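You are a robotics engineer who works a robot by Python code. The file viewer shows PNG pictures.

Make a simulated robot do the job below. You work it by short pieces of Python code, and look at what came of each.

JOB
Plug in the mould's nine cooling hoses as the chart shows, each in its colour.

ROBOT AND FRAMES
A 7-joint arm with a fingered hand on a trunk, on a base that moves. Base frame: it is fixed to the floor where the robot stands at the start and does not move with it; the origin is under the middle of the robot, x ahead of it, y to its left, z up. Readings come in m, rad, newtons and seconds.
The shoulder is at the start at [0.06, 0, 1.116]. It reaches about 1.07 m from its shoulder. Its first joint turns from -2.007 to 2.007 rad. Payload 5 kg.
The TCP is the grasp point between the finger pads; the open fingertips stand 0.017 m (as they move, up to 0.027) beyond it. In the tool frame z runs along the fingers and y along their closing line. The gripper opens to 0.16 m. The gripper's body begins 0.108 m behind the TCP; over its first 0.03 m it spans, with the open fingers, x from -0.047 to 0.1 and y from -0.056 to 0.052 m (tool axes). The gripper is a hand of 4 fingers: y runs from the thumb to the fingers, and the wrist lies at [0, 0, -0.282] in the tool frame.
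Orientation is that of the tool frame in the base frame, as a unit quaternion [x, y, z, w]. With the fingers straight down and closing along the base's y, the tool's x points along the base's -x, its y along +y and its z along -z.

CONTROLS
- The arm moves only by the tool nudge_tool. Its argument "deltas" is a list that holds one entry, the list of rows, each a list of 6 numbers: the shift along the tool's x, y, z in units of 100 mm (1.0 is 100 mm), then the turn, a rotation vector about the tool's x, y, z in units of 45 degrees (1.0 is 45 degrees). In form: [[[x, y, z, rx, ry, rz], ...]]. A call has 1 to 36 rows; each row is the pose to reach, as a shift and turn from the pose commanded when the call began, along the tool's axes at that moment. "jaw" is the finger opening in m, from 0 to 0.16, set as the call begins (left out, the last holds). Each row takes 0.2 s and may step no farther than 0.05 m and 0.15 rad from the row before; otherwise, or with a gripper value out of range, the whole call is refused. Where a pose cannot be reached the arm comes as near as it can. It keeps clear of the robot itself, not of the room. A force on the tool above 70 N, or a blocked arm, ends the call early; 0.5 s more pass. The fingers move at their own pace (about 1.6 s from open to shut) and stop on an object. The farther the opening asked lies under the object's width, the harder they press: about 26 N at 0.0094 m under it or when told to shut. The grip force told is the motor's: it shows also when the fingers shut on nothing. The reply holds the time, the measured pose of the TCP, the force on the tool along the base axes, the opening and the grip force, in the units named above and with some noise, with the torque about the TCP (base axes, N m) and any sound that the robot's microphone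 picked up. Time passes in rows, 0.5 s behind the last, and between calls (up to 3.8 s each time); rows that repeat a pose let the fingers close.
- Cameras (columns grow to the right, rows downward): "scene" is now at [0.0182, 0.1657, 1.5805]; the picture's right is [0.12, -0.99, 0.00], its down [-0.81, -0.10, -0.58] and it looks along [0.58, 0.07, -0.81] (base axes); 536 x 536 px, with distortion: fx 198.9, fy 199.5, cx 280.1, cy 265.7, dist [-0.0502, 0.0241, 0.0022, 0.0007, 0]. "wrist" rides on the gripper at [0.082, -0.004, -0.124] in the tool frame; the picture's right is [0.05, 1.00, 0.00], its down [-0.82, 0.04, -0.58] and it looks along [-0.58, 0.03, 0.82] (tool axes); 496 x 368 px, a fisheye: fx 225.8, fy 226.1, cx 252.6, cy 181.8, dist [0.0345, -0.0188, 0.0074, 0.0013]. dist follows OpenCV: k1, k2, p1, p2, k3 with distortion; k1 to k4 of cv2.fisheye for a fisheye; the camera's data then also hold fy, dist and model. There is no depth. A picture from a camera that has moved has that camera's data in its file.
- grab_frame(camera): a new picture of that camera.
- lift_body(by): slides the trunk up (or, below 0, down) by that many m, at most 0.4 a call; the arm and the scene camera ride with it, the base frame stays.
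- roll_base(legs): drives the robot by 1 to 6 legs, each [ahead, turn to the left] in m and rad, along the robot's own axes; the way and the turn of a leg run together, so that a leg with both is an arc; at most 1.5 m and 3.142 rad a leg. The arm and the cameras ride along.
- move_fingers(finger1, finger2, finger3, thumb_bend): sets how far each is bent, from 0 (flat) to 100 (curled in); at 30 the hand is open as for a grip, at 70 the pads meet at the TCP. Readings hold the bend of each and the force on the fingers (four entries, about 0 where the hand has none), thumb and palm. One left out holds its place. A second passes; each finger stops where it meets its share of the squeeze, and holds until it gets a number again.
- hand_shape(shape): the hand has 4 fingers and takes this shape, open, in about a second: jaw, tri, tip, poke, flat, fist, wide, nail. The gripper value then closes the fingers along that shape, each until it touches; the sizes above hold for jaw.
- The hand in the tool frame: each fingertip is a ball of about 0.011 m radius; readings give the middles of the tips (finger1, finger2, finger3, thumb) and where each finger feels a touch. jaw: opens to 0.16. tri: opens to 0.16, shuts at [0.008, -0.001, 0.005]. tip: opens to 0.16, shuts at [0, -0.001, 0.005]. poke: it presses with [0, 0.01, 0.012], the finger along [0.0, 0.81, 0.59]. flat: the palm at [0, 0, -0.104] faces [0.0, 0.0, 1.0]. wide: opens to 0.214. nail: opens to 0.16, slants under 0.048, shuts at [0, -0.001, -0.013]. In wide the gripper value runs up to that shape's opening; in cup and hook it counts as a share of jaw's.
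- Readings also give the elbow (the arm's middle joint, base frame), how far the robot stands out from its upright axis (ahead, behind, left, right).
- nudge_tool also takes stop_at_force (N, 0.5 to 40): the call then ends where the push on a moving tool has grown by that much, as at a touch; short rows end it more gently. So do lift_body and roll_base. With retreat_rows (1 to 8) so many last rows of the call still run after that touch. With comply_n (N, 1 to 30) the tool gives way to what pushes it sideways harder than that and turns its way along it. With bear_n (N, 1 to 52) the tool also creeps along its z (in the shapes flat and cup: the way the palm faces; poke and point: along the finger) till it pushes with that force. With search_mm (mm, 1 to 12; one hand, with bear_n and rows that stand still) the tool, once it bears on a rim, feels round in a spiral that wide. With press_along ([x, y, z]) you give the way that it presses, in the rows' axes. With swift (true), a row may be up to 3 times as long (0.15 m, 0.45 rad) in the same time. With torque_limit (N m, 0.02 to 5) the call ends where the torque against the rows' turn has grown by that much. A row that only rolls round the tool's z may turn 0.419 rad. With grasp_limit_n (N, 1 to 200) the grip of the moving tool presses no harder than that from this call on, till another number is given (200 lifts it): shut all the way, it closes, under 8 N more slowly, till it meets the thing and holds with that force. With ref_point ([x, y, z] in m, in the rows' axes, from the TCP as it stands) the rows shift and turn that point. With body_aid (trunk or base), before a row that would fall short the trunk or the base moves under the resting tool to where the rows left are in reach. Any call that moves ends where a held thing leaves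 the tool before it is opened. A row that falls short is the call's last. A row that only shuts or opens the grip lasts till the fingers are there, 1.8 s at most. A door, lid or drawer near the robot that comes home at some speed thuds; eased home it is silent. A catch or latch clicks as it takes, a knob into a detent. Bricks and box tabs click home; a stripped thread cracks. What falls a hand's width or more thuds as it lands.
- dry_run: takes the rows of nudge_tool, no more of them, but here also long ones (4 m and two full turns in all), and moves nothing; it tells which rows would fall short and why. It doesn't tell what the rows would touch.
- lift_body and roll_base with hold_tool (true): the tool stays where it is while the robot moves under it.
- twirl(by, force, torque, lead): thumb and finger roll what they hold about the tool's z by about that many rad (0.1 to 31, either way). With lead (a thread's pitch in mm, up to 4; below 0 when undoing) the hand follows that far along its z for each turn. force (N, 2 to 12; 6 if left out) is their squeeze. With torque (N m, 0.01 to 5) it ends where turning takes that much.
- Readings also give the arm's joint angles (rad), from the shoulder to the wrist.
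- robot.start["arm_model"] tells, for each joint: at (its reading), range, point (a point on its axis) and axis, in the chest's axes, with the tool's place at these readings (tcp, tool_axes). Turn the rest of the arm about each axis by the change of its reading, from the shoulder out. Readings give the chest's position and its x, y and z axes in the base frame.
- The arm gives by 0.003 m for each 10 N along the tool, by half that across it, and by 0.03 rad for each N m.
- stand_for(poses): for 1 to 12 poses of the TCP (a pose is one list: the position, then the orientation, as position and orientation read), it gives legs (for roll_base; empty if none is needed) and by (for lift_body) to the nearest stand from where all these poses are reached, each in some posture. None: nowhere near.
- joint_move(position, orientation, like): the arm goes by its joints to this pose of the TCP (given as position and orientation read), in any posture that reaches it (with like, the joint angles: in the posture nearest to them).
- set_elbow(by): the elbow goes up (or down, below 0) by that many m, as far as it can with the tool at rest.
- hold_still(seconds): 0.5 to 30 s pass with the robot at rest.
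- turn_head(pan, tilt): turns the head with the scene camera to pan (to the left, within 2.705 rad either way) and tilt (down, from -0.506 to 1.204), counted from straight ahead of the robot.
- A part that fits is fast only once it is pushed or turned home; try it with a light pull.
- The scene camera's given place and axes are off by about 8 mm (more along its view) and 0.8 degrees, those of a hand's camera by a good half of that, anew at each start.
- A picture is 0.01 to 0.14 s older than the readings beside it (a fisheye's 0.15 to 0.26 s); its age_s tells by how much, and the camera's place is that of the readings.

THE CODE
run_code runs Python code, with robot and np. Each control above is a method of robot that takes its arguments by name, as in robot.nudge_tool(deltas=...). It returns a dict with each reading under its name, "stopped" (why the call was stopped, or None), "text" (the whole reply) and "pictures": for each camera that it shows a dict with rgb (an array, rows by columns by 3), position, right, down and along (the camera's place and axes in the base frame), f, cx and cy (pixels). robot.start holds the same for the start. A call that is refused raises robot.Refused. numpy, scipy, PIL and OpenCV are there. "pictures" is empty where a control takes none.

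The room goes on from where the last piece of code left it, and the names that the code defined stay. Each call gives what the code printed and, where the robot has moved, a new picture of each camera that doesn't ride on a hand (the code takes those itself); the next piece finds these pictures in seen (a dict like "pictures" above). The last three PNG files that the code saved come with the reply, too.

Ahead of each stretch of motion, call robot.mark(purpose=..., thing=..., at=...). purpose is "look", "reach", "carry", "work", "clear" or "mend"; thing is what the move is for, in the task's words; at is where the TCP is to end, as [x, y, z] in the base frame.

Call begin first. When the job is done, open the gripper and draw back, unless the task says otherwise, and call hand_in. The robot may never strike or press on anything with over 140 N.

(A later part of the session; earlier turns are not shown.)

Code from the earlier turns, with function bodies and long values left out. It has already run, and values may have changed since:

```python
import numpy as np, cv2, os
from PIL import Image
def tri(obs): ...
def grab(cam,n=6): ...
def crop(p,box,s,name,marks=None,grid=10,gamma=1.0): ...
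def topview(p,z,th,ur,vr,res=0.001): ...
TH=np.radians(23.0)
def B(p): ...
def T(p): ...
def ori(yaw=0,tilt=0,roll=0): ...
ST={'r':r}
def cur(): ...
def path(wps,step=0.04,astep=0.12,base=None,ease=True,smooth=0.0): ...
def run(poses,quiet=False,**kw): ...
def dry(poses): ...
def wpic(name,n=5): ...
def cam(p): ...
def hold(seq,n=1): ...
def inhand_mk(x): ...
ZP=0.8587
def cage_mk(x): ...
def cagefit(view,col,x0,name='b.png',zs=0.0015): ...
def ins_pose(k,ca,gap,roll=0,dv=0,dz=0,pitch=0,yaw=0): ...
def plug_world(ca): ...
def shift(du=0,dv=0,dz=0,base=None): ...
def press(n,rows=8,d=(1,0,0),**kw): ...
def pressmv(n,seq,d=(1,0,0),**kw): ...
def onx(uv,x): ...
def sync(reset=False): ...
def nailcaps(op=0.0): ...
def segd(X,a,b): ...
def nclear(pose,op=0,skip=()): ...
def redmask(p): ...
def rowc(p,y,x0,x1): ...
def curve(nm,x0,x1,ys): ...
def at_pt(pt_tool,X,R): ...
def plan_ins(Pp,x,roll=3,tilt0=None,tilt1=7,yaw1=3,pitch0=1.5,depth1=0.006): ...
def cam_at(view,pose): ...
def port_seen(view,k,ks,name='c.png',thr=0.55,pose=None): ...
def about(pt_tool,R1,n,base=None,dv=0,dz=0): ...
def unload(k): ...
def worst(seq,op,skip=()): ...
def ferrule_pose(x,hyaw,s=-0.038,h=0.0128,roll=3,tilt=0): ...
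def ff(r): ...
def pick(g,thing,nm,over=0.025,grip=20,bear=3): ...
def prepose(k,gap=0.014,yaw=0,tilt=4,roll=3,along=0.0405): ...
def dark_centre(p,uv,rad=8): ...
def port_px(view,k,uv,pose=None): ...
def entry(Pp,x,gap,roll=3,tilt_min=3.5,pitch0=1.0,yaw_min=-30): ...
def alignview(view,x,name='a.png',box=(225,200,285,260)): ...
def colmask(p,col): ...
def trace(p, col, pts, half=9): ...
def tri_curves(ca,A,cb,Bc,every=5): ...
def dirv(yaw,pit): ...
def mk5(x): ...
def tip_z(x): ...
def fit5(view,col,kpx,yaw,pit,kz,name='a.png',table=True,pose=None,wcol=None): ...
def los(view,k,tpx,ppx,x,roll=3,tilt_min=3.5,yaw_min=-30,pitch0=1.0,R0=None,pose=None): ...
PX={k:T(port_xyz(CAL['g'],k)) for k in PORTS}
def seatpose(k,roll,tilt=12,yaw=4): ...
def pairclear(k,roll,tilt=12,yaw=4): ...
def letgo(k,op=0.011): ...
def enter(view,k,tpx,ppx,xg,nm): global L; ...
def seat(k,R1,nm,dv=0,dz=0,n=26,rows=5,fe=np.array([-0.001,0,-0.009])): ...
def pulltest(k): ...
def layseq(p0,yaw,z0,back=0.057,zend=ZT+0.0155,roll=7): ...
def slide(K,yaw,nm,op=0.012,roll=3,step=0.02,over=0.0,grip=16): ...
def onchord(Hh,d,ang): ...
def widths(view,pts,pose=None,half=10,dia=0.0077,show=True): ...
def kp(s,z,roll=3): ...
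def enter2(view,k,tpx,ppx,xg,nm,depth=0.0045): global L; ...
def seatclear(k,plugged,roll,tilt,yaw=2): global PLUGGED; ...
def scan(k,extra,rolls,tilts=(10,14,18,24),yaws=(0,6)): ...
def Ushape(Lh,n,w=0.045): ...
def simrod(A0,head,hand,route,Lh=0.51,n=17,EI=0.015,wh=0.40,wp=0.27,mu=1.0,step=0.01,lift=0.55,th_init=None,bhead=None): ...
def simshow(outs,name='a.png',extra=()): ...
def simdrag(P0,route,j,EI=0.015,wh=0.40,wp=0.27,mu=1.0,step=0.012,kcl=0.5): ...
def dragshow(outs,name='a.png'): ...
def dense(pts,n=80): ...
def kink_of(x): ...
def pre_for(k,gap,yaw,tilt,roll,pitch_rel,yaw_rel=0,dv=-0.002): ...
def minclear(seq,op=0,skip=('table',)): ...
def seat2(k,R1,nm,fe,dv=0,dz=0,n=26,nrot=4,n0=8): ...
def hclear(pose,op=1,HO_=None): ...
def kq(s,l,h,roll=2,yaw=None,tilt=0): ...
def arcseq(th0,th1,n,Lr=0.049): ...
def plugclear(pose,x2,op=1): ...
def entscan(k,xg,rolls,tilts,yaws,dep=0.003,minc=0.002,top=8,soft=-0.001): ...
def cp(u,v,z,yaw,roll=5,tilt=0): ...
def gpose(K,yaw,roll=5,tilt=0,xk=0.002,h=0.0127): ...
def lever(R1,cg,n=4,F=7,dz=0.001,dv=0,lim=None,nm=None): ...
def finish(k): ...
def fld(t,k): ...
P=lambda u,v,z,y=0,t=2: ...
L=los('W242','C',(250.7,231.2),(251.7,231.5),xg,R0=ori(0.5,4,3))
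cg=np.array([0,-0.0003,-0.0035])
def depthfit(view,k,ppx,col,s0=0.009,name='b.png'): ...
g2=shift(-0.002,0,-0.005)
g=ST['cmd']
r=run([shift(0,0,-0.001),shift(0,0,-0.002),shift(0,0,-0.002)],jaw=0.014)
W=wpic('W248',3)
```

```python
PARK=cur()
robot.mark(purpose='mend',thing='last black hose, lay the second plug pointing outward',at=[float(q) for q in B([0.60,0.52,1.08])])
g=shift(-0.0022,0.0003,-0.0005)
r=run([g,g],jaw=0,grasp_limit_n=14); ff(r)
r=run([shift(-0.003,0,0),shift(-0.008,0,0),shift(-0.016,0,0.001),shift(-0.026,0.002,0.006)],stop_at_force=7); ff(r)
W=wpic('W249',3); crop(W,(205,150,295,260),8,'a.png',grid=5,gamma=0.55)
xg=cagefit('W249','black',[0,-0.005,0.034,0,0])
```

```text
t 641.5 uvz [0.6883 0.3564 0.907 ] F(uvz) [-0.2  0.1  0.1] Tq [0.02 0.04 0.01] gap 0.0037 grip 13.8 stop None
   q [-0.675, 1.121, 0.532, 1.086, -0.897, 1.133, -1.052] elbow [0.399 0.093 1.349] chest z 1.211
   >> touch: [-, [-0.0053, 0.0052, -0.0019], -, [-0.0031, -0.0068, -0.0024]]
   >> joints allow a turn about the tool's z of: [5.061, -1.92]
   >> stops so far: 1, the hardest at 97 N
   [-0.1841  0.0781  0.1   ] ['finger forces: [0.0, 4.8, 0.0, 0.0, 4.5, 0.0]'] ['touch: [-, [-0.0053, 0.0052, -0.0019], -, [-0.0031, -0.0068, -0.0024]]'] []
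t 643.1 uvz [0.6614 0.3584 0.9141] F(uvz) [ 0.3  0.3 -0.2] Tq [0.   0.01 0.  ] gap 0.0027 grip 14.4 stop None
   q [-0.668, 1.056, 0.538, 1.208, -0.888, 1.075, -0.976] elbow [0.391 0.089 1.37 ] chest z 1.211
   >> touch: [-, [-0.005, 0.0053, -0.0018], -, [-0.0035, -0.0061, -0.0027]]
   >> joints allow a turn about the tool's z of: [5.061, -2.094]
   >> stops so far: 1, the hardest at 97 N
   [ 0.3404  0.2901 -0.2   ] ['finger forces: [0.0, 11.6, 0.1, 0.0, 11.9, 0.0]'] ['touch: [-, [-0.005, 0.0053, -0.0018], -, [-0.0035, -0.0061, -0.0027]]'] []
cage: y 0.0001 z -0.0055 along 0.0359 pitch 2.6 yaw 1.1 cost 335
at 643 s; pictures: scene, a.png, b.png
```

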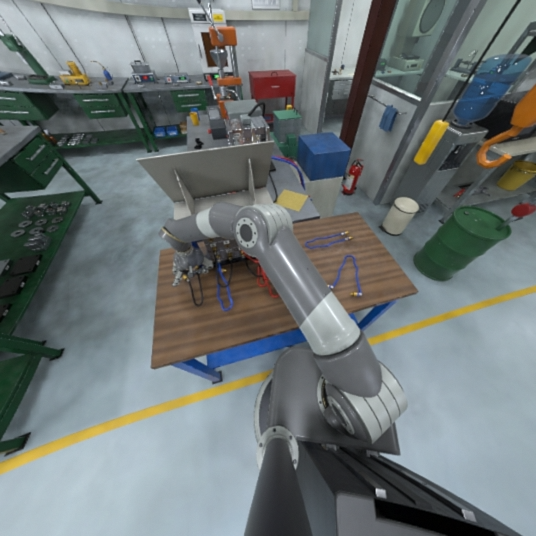

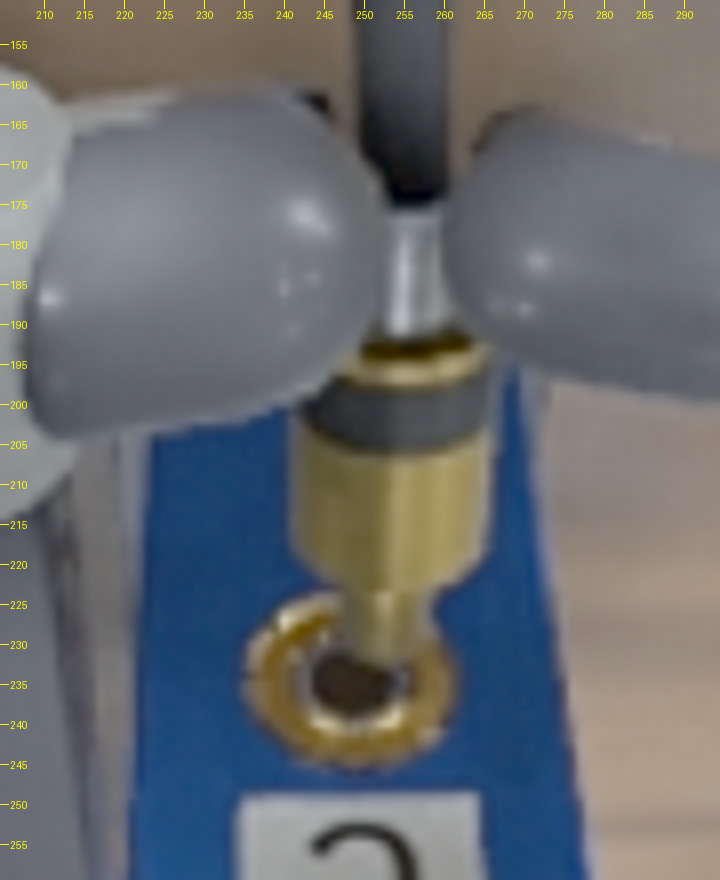

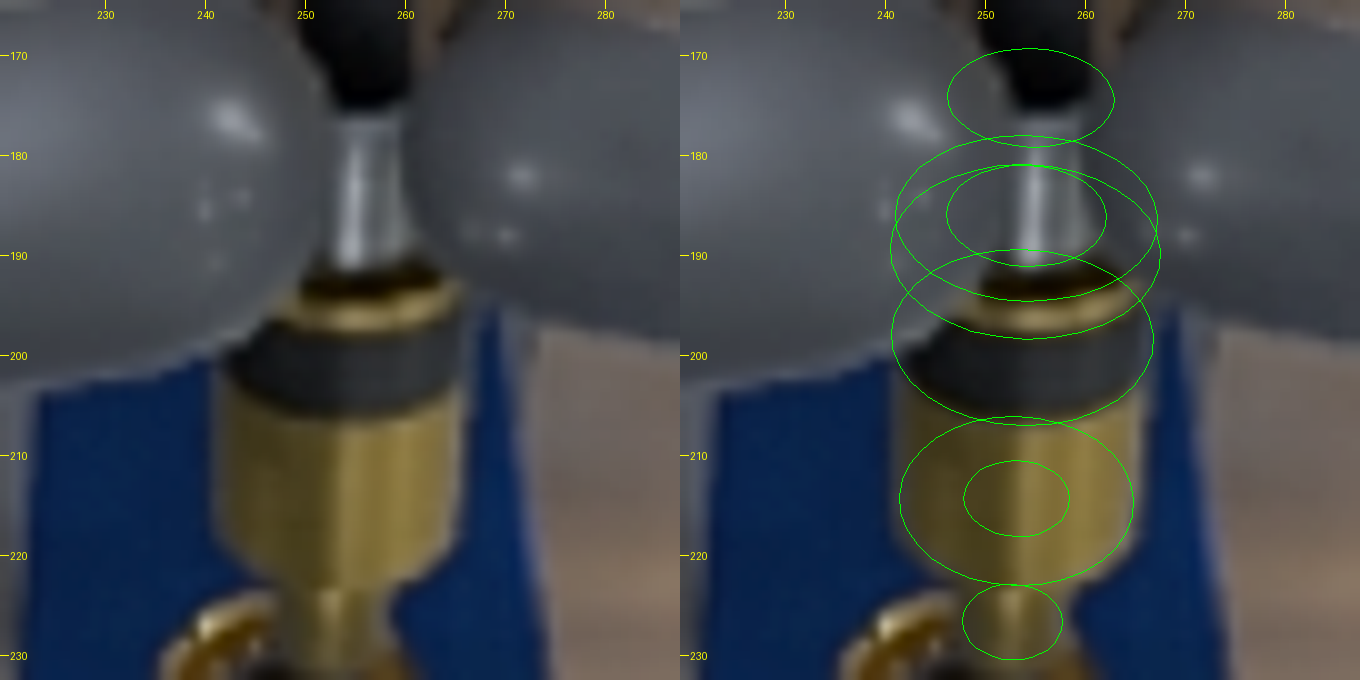

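```python
P=lambda u,v,z,y=0,t=4:(B([u,v,z]),ori(y,t,3))
wps=[P(0.635,0.385,0.97,10),P(0.605,0.45,1.06,45),P(0.585,0.515,1.092,80)]
seq=hold(path(wps,step=0.024,astep=0.1,smooth=3.5),2); mc=minclear(seq,0); t=dry(seq)['text'].split('\n')[0]; print(t,len(seq))
if t.startswith('every') and mc>0.003:
    r=run(seq); ff(r)
    W=wpic('W250',1); c=cam_at('W250',ST['cmd']); Image.fromarray(W['rgb']).resize((992,736),Image.LANCZOS).save('a.png')
    S=grab('scene',1); cs=cam(S); crop(S,(130,230,230,330),8,'b.png',grid=10)
```

```text
min clear (0.0145, 'hose5', 'th2') row 0 end (0.1197, 'foot', 'th2')
every row is in reach 20
t 647.2 uvz [0.5861 0.5142 1.0921] F(uvz) [ 0.  -0.1 -1.1] Tq [ 0.01 -0.09 -0.01] gap 0.0028 grip 13.8 stop None
   q [-0.953, 1.094, 0.679, 0.648, -1.066, 1.78, -2.581] elbow [0.348 0.182 1.361] chest z 1.211
   >> touch: [-, [-0.0013, 0.0048, -0.003], -, [-0.0034, -0.006, -0.0033]]
   >> joints allow a turn about the tool's z of: [5.76, -0.349]
   >> stops so far: 1, the hardest at 97 N
   [-0.7086 -0.1338 -0.4   ] ['finger forces: [0.0, 11.2, 0.0, 0.0, 11.4, 0.0]'] ['touch: [-, [-0.0013, 0.0048, -0.003], -, [-0.0034, -0.006, -0.0033]]'] []
at 648 s; pictures: scene, a.png, b.png
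```

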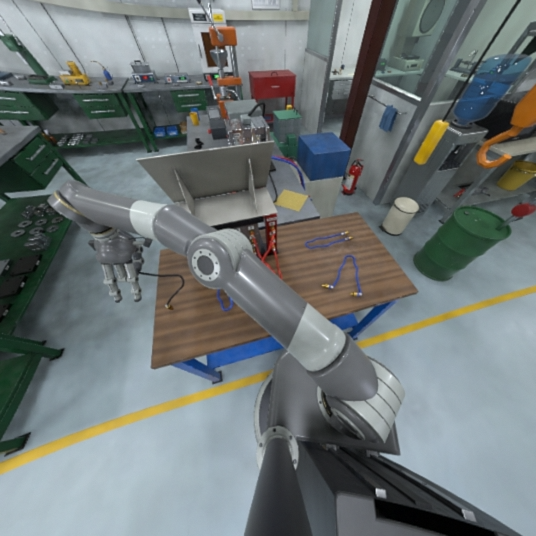

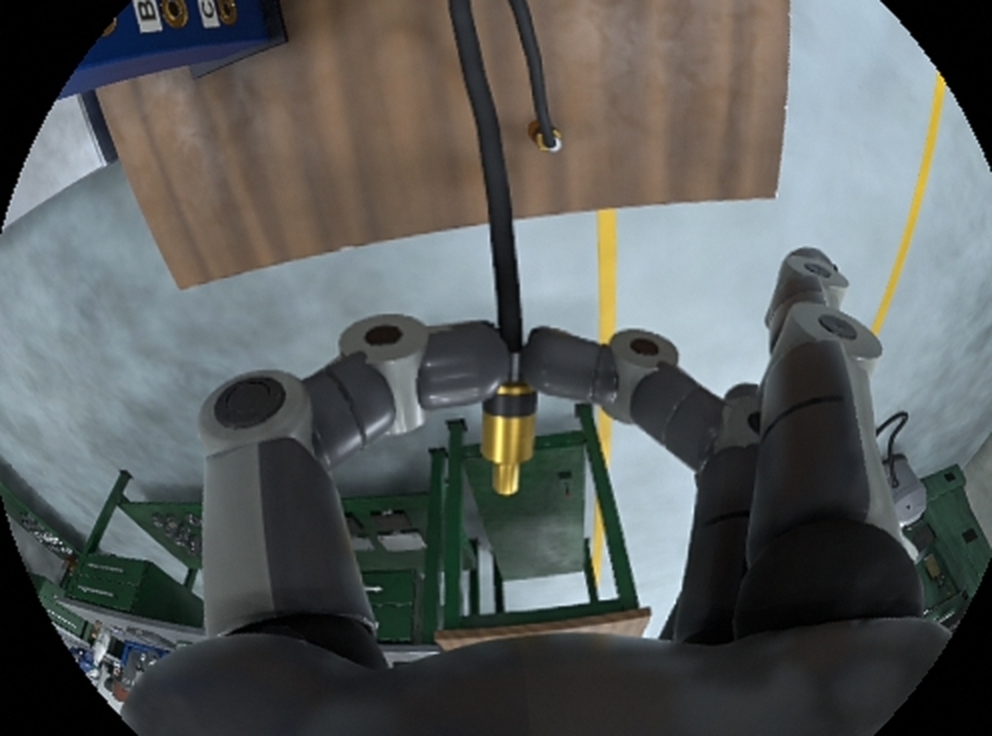

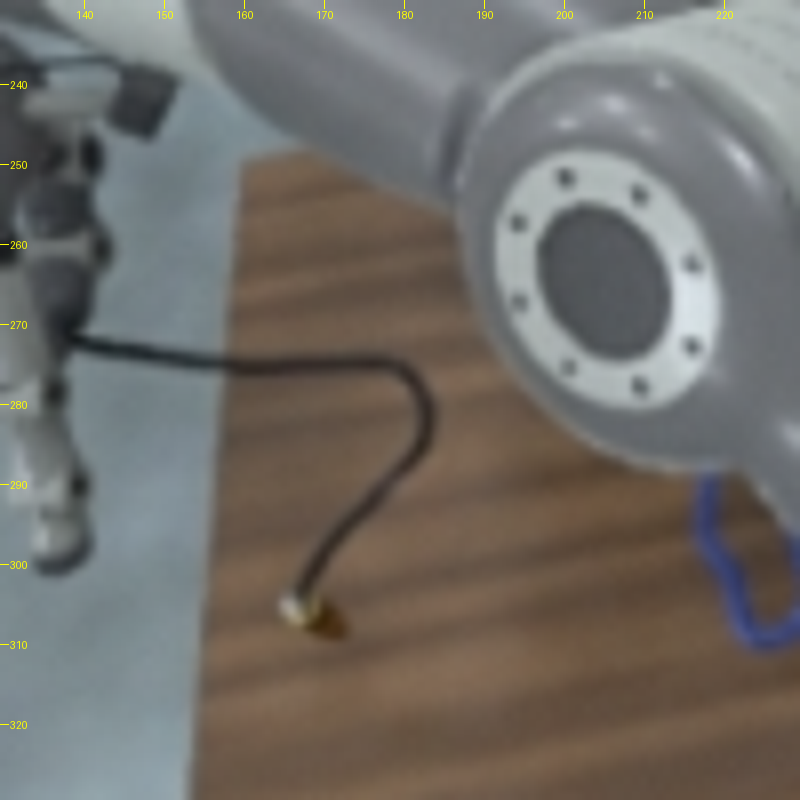

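```python
W=wpic('W251',1); c=cam_at('W251',ST['cmd']); S=grab('scene',1); cs=cam(S)
crop(W,(250,40,300,90),14,'a.png',grid=5); crop(S,(155,285,190,320),20,'b.png',grid=5)
for a,b in (((276.5,71),(166.3,305.0)),((269,62),(172,308))):
    X,e=tri([(c,np.array(a,float)),(cs,np.array(b,float))]); print(T(X),e)
xg=cagefit('W251','black',[0,-0.005,0.036,-12,0],name='c.png')
```

```text
[0.541  0.4968 0.9064] [array([0.5, 1.2]), array([ 0.4, -0.1])]
[0.5452 0.4914 0.8635] [array([0.6, 1.2]), array([ 0.5, -0.2])]
cage: y -0.0003 z -0.0037 along 0.0372 pitch -26.3 yaw 1.5 cost 565
at 648 s; pictures: a.png, b.png, c.png
```

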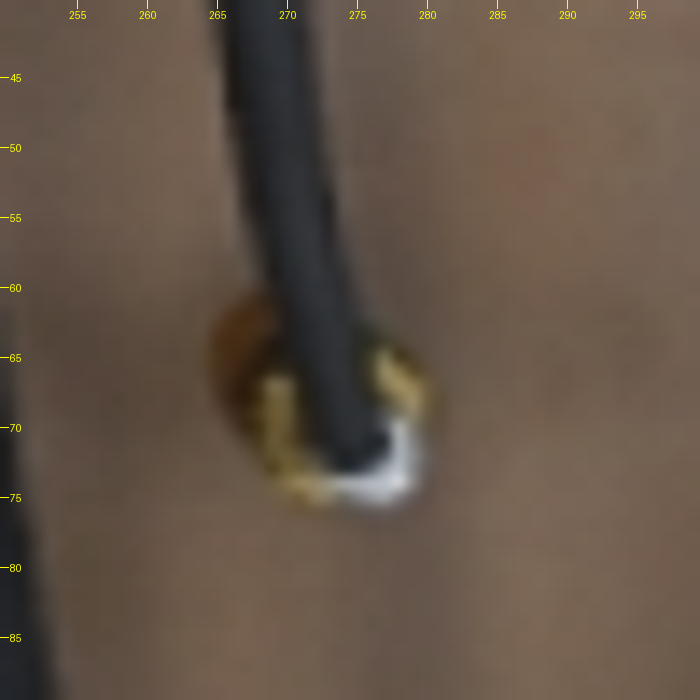

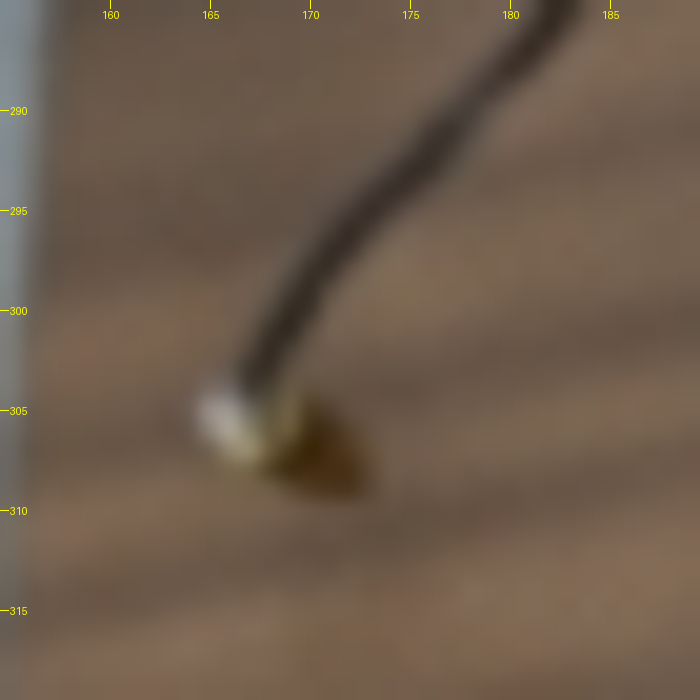

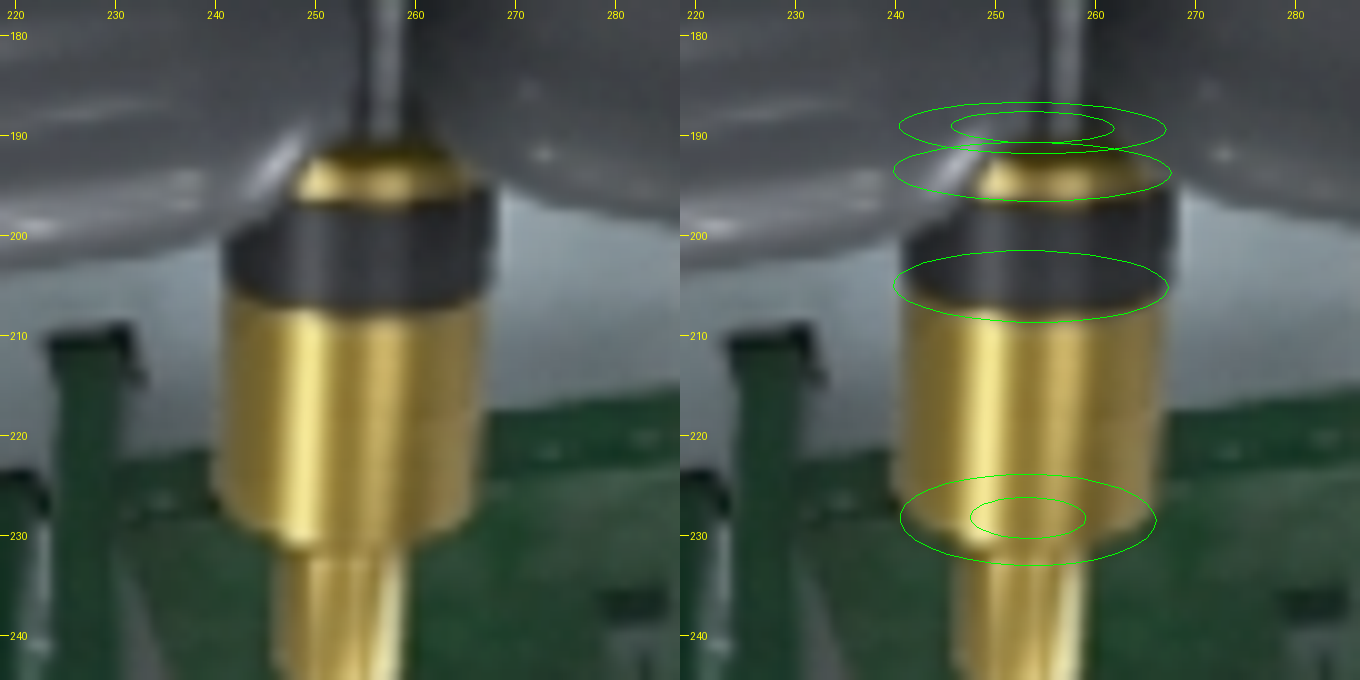

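```python
wps=[P(0.593,0.495,1.086,80),P(0.603,0.466,1.066,80),P(0.614,0.436,1.03,76),P(0.625,0.405,0.99,62)]
seq=hold(path(wps,step=0.014,astep=0.07,smooth=2),1); mc=minclear(seq,0); t=dry(seq)['text'].split('\n')[0]; print(t,len(seq))
if t.startswith('every') and mc>0.003:
    r=run(seq); ff(r)
    W=wpic('W252',2); c=cam_at('W252',ST['cmd']); Image.fromarray(W['rgb']).resize((992,736),Image.LANCZOS).save('a.png')
    topview(c,ZP,TH,(0.44,0.78),(0.26,0.60),0.0005).save('b.png')
```

```text
min clear (0.0334, 'foot', 'body0') row 12 end (0.0334, 'foot', 'body0')
every row is in reach 14
t 650.6 uvz [0.6256 0.4044 0.9908] F(uvz) [-0.4  0.6 -0.4] Tq [-0.01  0.02 -0.02] gap 0.0028 grip 13.7 stop None
   q [-0.649, 1.04, 0.728, 1.114, -0.977, 1.354, -2.121] elbow [0.388 0.089 1.38 ] chest z 1.2113
   >> touch: [-, [-0.0015, 0.0046, -0.0025], -, [-0.0026, -0.0057, -0.003]]
   >> joints allow a turn about the tool's z of: [6.283, -0.873]
   >> stops so far: 1, the hardest at 97 N
   [-0.396   0.6026 -0.4   ] ['finger forces: [0.1, 11.2, 0.1, 0.0, 11.3, 0.0]'] ['touch: [-, [-0.0015, 0.0046, -0.0025], -, [-0.0026, -0.0057, -0.003]]'] []
at 651 s; pictures: scene, a.png, b.png
```

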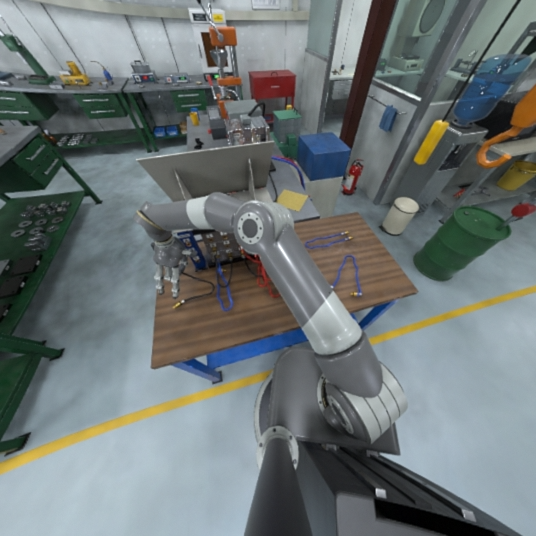

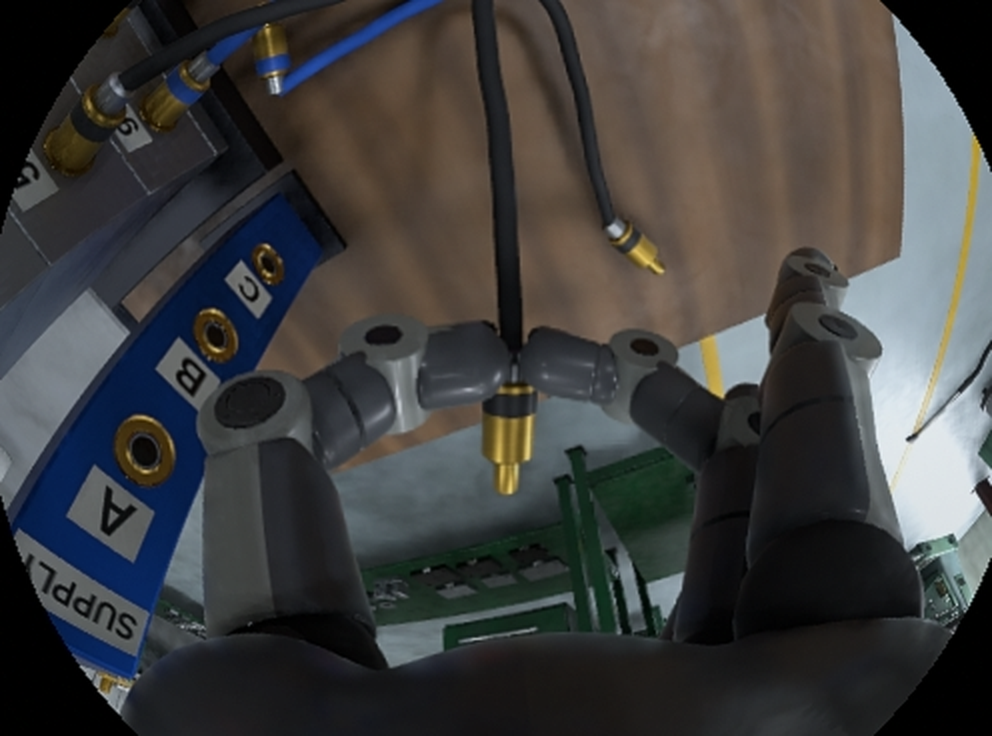

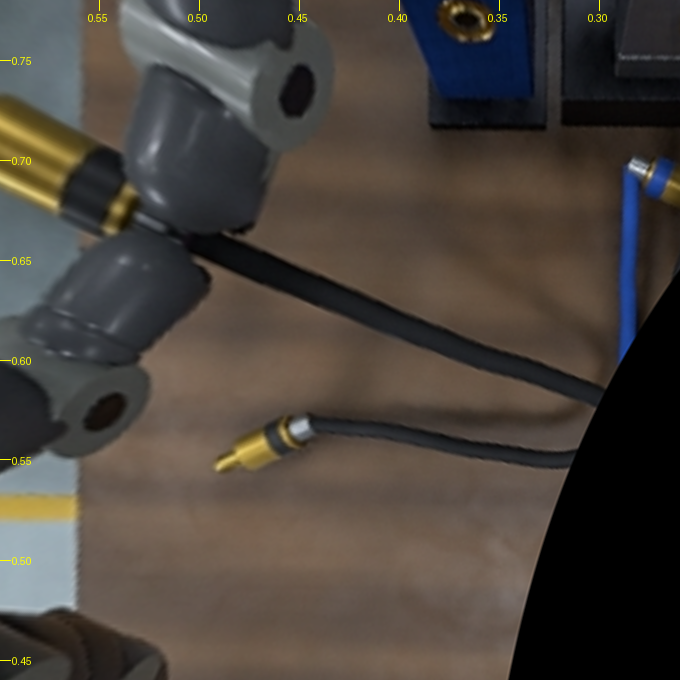

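```python
xg=np.array([-0.0003,-0.0042,0.0365,-22,1.0])
pre=pre_for('C',0.016,0,3.5,3,-22,1); print(T(pre[0]),nclear(pre,0))
wps=[P(0.638,0.38,0.95,35),P(0.652,0.362,0.91,8),pre]
seq=hold(path(wps,step=0.016,astep=0.09,smooth=2.5),1); mc=minclear(seq,0); t=dry(seq)['text'].split('\n')[0]; print(t,len(seq))
robot.mark(purpose='carry',thing='last black hose, one plug rested in the mouth of C',at=[float(q) for q in B(PX['C']+[-0.042,0,-0.005])])
if t.startswith('every') and mc>0.003:
    r=run(seq); ff(r)
    W=wpic('W253',3); c=cam_at('W253',ST['cmd']); Image.fromarray(W['rgb']).resize((992,736),Image.LANCZOS).save('c.png')
    crop(W,(205,170,295,290),8,'a.png',grid=5,gamma=0.55)
    xg=cagefit('W253','black',xg)
```

```text
[0.6718 0.3594 0.8842] {'hose9': (0.016, 'th2'), 'foot': (0.0213, 'wrist0'), 'hose5': (0.0215, 'th2'), 'blue': (0.022, 'body0')}
min clear (0.016, 'hose9', 'th2') row 13 end (0.016, 'hose9', 'th2')
every row is in reach 15
t 654.4 uvz [0.6729 0.3599 0.8843] F(uvz) [-0.   0.2 -0.9] Tq [-0.03  0.   -0.03] gap 0.0012 grip 14.3 stop None
   q [-0.693, 1.138, 0.503, 1.107, -0.843, 1.1, -1.04] elbow [0.4   0.101 1.34 ] chest z 1.2113
   >> touch: [-, [-0.0032, 0.0046, -0.0032], -, [-0.0024, -0.0057, -0.0031]]
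   >> joints allow a turn about the tool's z of: [5.061, -2.094]
   >> stops so far: 1, the hardest at 97 N
   [-0.0139  0.2232 -0.9   ] ['finger forces: [0.1, 11.2, 0.0, 0.0, 11.5, 0.0]'] ['touch: [-, [-0.0032, 0.0046, -0.0032], -, [-0.0024, -0.0057, -0.0031]]'] []
cage: y 0.0001 z -0.0051 along 0.0366 pitch -2.7 yaw 0.5 cost 363
at 654 s; pictures: scene, c.png, a.png, b.png
```

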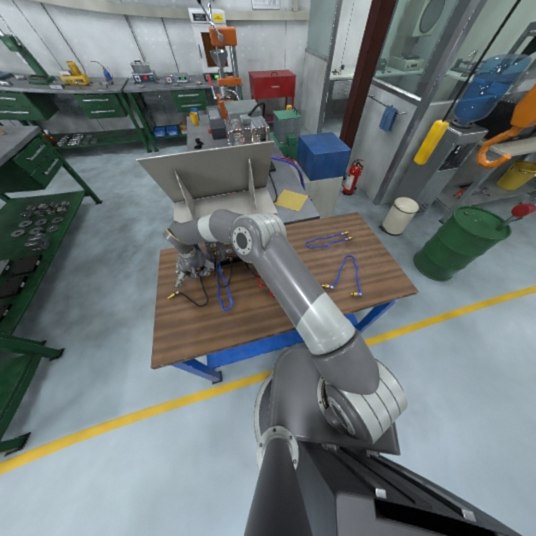

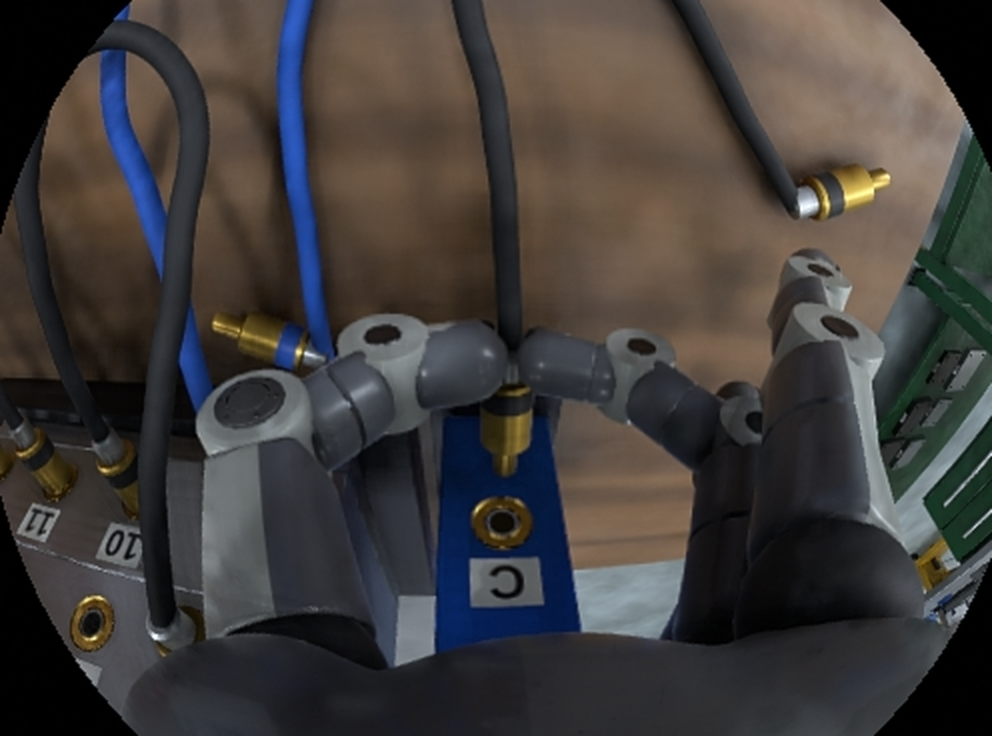

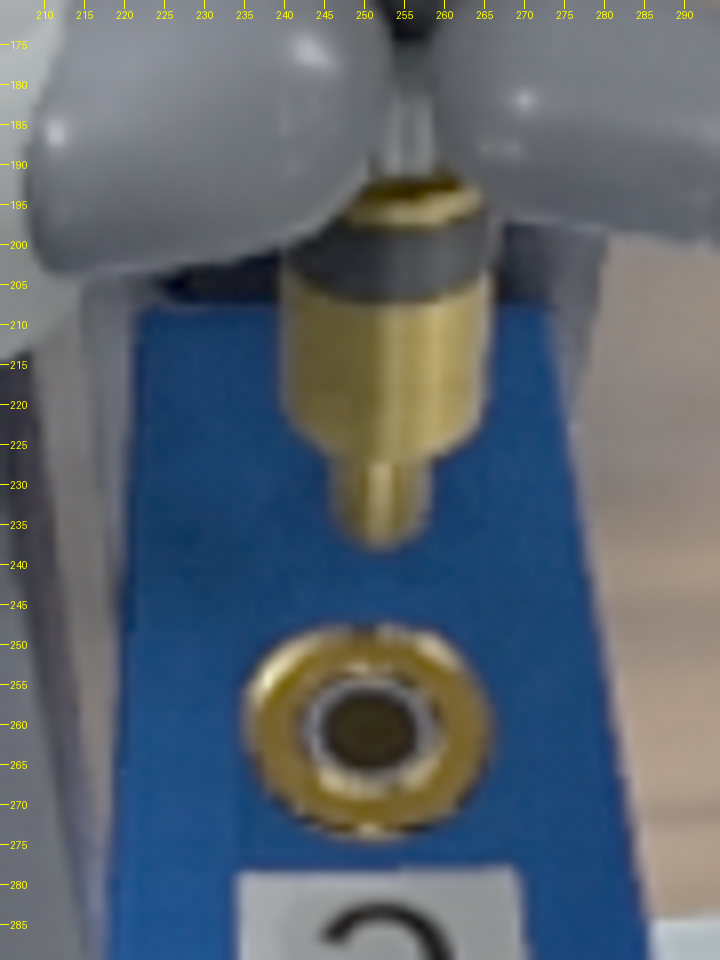

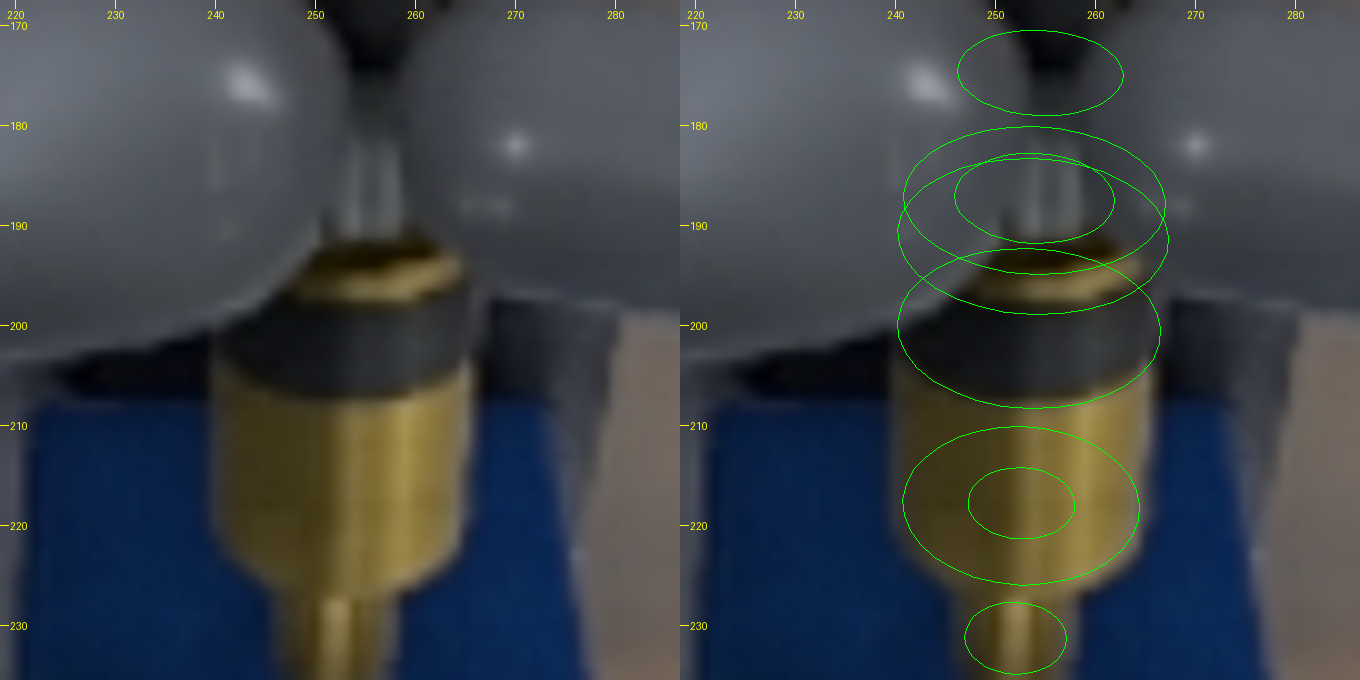

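```python
xg=np.array([0.0,-0.0048,0.0366,-4.5,0.3])
R0=ori(0,3.5,3)
L=los('W253','C',(251.9,234.4),(250.5,260.7),xg,R0=R0)
g=L['at'](-0.005); print(nclear(g,0))
r=run(hold(path([shift(-0.005,0,0.001,base=g),g],step=0.012),1),stop_at_force=5); ff(r)
W=wpic('W254',3); crop(W,(215,190,295,260),10,'a.png',grid=5,gamma=0.55)
```

```text
port [0.7337 0.3577 0.9138] tip now [0.7225 0.3591 0.8972] ray [ 0.79  0.06 -0.61]
{'foot': (0.0138, 'wrist0'), 'hose5': (0.0141, 'th2'), 'top': (0.0147, 'body0'), 'blue': (0.0158, 'body0')}
t 655.8 uvz [0.6778 0.3571 0.9048] F(uvz) [-0.3  0.4 -0.2] Tq [ 0.01  0.03 -0.03] gap 0.0012 grip 13.7 stop None
   q [-0.686, 1.115, 0.506, 1.091, -0.84, 1.143, -1.073] elbow [0.396 0.097 1.353] chest z 1.2113
   >> touch: [-, [-0.0026, 0.0036, -0.0035], -, [-0.0019, -0.0062, -0.0028]]
   >> joints allow a turn about the tool's z of: [5.061, -1.92]
   >> stops so far: 1, the hardest at 97 N
   [-0.251   0.4324 -0.2   ] ['finger forces: [0.0, 11.1, 0.0, 0.0, 11.8, 0.0]'] ['touch: [-, [-0.0026, 0.0036, -0.0035], -, [-0.0019, -0.0062, -0.0028]]'] []
at 656 s; pictures: scene, a.png
```

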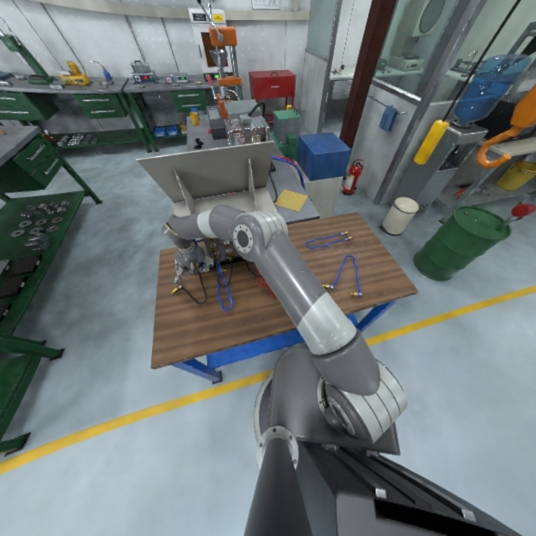

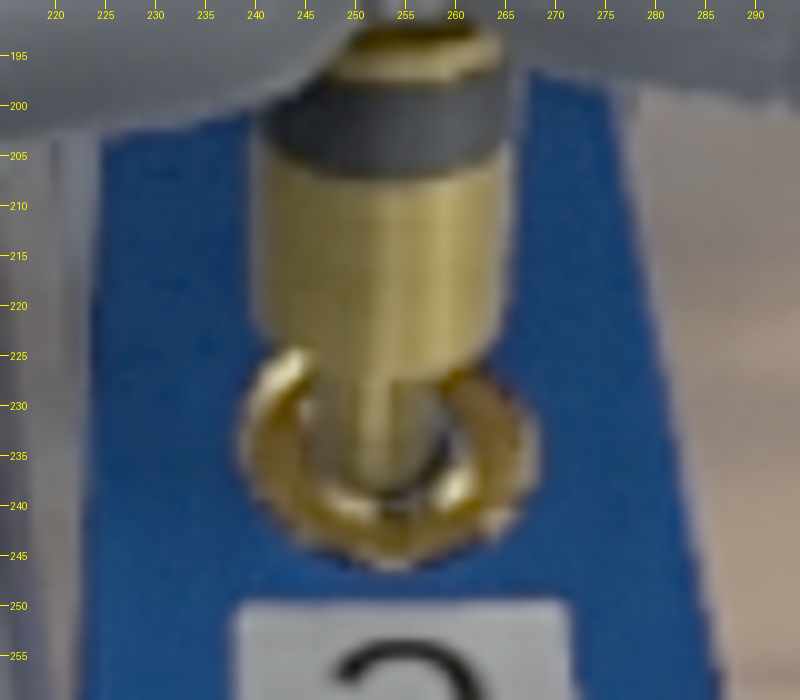

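```python
L=los('W254','C',(252.0,234.6),(252.8,233.8),xg,R0=ori(0,4,3))
seq=[L['at'](s) for s in (-0.003,-0.001,0.0003)]+[L['at'](0.0004,d) for d in (0.002,0.0038)]
r=run(seq,stop_at_force=4); ff(r); print('tip',T(cur()[0]+cur()[1]@L['nt'])-L['Pp'])
cg=np.array([0,-0.0003,-0.003])
r=lever(ori(0,5,3),cg,n=4,F=5.5,dz=0.0015,lim=8)
W=wpic('W255',3); crop(W,(205,160,295,270),8,'a.png',grid=5,gamma=0.55)
```

```text
port [0.7337 0.3584 0.9133] tip now [0.7288 0.3573 0.9178] ray [ 0.8   0.06 -0.6 ]
   (ended 0.0031 m, 0.003 rad off the last row)
t 657.7 uvz [0.6845 0.3586 0.8978] F(uvz) [-1.   0.3 -0.9] Tq [0.04 0.01 0.  ] gap 0.0012 grip 13.5 stop stopped in row 5: the force on the tool changed by as much as was asked; the commanded pose now lies on the row's line, as far along as the tool got
   q [-0.696, 1.136, 0.497, 1.061, -0.845, 1.143, -1.079] elbow [0.398 0.101 1.342] chest z 1.2113
   >> touch: [-, [-0.0027, 0.0043, -0.004], -, [-0.0023, -0.0064, -0.003]]
   >> joints allow a turn about the tool's z of: [4.887, -1.92]
   >> stops so far: 1, the hardest at 97 N
   >> stopped in row 5: the force on the tool changed by as much as was asked; the commanded pose now lies on the row's line, as far along as the tool got
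   [-0.9596  0.2987 -0.9   ] ['finger forces: [0.0, 10.7, 0.0, 0.0, 11.8, 0.0]'] ['touch: [-, [-0.0027, 0.0043, -0.004], -, [-0.0023, -0.0064, -0.003]]'] []
tip [ 0.0015 -0.0001 -0.002 ]
cage off [-0.0494 -0.0002 -0.0125]
{'top': (-0.0019, 'body0'), 'foot': (-0.0008, 'wrist0'), 'blue': (-0.0004, 'body0'), 'mould': (0.0101, 'body0')}
   (ended 0.0030 m, 0.006 rad off the last row)
t 658.9 uvz [0.6874 0.3579 0.9114] F(uvz) [-2.7 -0.5 -1. ] Tq [ 0.03  0.04 -0.03] gap 0.0017 grip 8.0 stop None
   q [-0.693, 1.107, 0.499, 1.082, -0.845, 1.133, -1.066] elbow [0.396 0.098 1.353] chest z 1.2113
   >> touch: [-, [-0.0038, 0.0042, -0.0039], -, [-0.0052, -0.0075, -0.0028]]
   >> joints allow a turn about the tool's z of: [5.061, -1.92]
   >> stops so far: 1, the hardest at 97 N
   [-2.7033 -0.4821 -1.    ] ['finger forces: [0.0, 7.7, 0.0, 0.1, 8.8, 0.1]'] ['touch: [-, [-0.0038, 0.0042, -0.0039], -, [-0.0052, -0.0075, -0.0028]]'] []
tcp [-0.0464 -0.0005 -0.0019] cage [-0.0466 -0.001   0.0011]
at 660 s; pictures: scene, a.png
```

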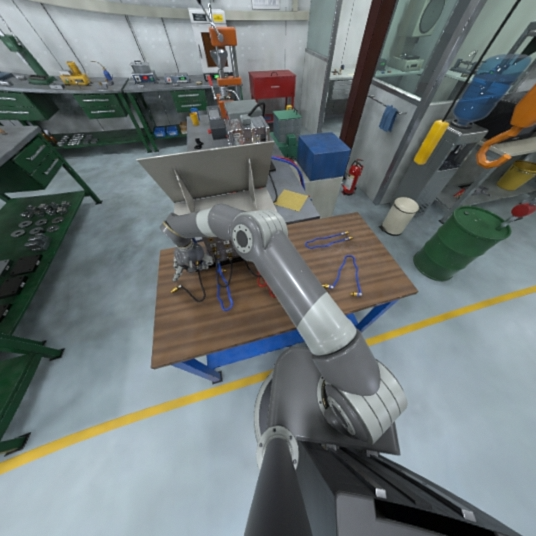

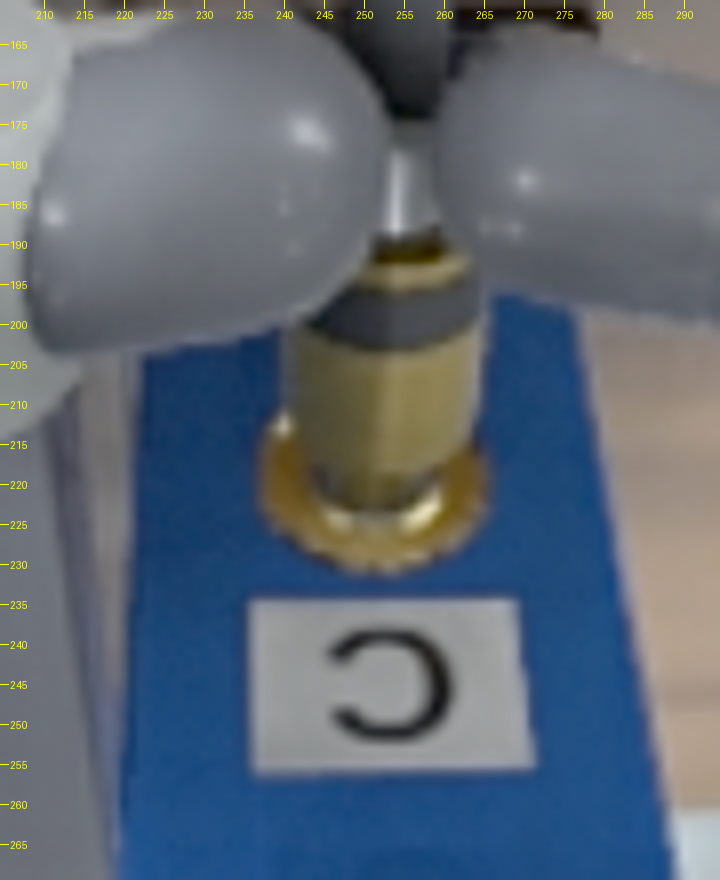

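```python
r=pressmv(6.5,[shift(0,0.0002,0.0015),shift(0,0.0004,0.003),shift(0,0.0005,0.0038),shift(0,0.0005,0.003),shift(0,0.0005,0.0025)],d=(1,0,0)); ff(r)
print('cage',T(cur()[0]+cur()[1]@cg)-L['Pp'])
W=wpic('W256',3); crop(W,(205,160,295,270),8,'a.png',grid=5,gamma=0.55)
```

```text
(ended 0.0030 m, 0.000 rad off the last row)
t 660.9 uvz [0.6888 0.3592 0.9164] F(uvz) [-5.6 -1.4 -0.7] Tq [-0.   -0.01 -0.02] gap 0.0017 grip 7.9 stop None
   q [-0.695, 1.11, 0.497, 1.066, -0.845, 1.147, -1.079] elbow [0.394 0.099 1.351] chest z 1.2113
   >> touch: [-, [0.0, 0.0036, -0.0032], -, [-0.0029, -0.0069, -0.0021]]
   >> joints allow a turn about the tool's z of: [4.887, -1.92]
   >> stops so far: 1, the hardest at 97 N
   [-5.6019 -1.4244 -0.7   ] ['finger forces: [0.0, 6.0, 0.0, 0.0, 8.4, 0.0]'] ['touch: [-, [0.0, 0.0036, -0.0032], -, [-0.0029, -0.0069, -0.0021]]'] []
cage [-0.0452  0.0003  0.0061]
at 661 s; pictures: scene, a.png
```

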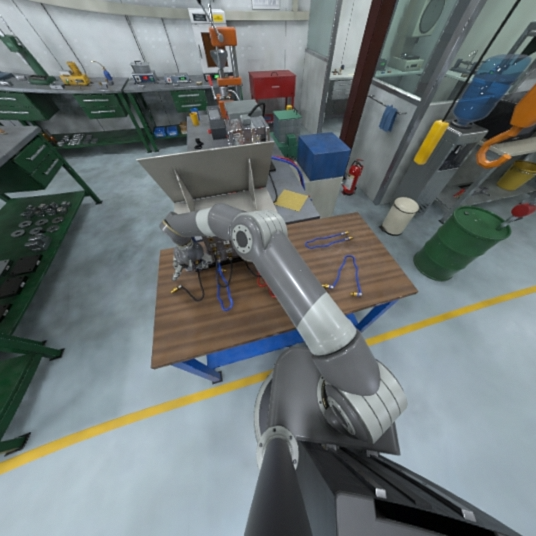

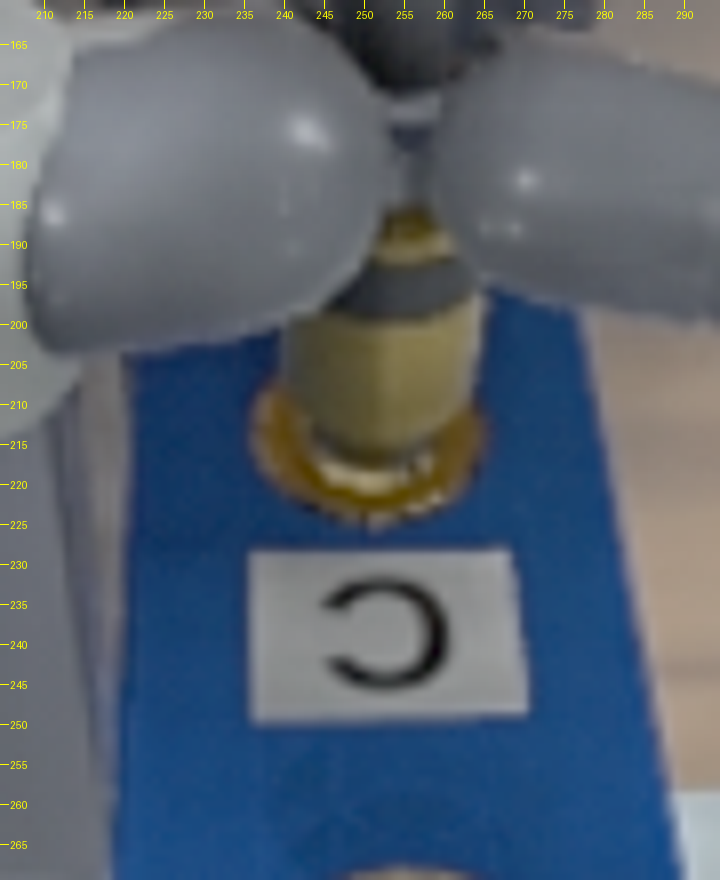

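```python
r=pressmv(7,[shift(0,-0.0005,-0.0012),shift(0,-0.001,-0.0025),shift(0,-0.0012,-0.0032),shift(0,-0.0012,-0.0032)],d=(1,0,0),grasp_limit_n=10); ff(r)
print('cage',T(cur()[0]+cur()[1]@cg)-L['Pp'])
W=wpic('W257',3); crop(W,(205,160,295,270),8,'a.png',grid=5,gamma=0.55)
```

```text
(ended 0.0033 m, 0.003 rad off the last row)
t 662.5 uvz [0.692  0.3572 0.9128] F(uvz) [-3.4 -0.1 -0.5] Tq [0.02 0.   0.02] gap 0.0016 grip 9.8 stop None
   q [-0.695, 1.117, 0.496, 1.059, -0.845, 1.145, -1.082] elbow [0.4   0.098 1.346] chest z 1.2113
   >> touch: [-, [0.0009, 0.0034, -0.0037], -, [0.0003, -0.0058, -0.002]]
   >> joints allow a turn about the tool's z of: [4.887, -1.92]
   >> stops so far: 1, the hardest at 97 N
   [-3.4006 -0.0774 -0.5   ] ['finger forces: [0.0, 9.1, 0.0, 0.0, 10.5, 0.0]'] ['touch: [-, [0.0009, 0.0034, -0.0037], -, [0.0003, -0.0058, -0.002]]'] []
cage [-0.042  -0.0016  0.0025]
at 663 s; pictures: scene, a.png
```

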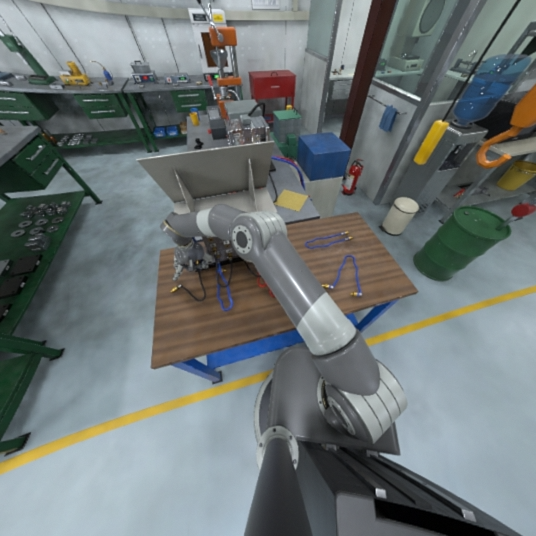

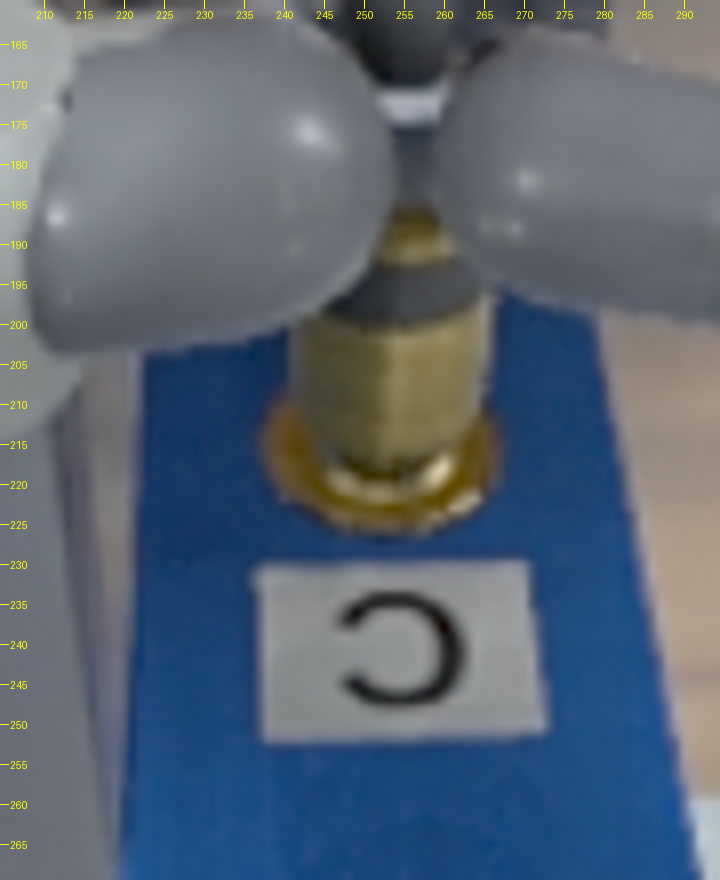

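```python
ST['cmd']=cur()
robot.mark(purpose='clear',thing='black plug resting in the mouth of C',at=[float(q) for q in shift(-0.02,0,0.04)[0]])
g=shift(-0.0015,0,-0.001)
r=run([g,shift(-0.002,0,-0.002),shift(-0.002,0,-0.003)],jaw=0.0055,quiet=True)
r=run([ST['cmd']]*2,jaw=0.016); ff(r)
W=wpic('W258',3); c=cam_at('W258',ST['cmd']); crop(W,(205,150,295,260),8,'a.png',grid=5,gamma=0.55)
topview(c,ZP,TH,(0.50,0.78),(0.28,0.58),0.0004).save('b.png')
```

```text
t 664.6 uvz [0.6906 0.356  0.9093] F(uvz) [-0.2  0.1  0. ] Tq [-0.   -0.01  0.02] gap 0.0142 grip 0.0 stop None
   q [-0.695, 1.119, 0.496, 1.065, -0.845, 1.136, -1.077] elbow [0.4   0.098 1.346] chest z 1.2113
   >> joints allow a turn about the tool's z of: [4.887, -1.92]
   >> stops so far: 1, the hardest at 97 N
   [-0.2232 -0.0139  0.3   ] ['finger forces: [0.0, 0.0, 0.0, 0.0, 0.0, 0.0]'] [] []
at 665 s; pictures: scene, a.png, b.png
```

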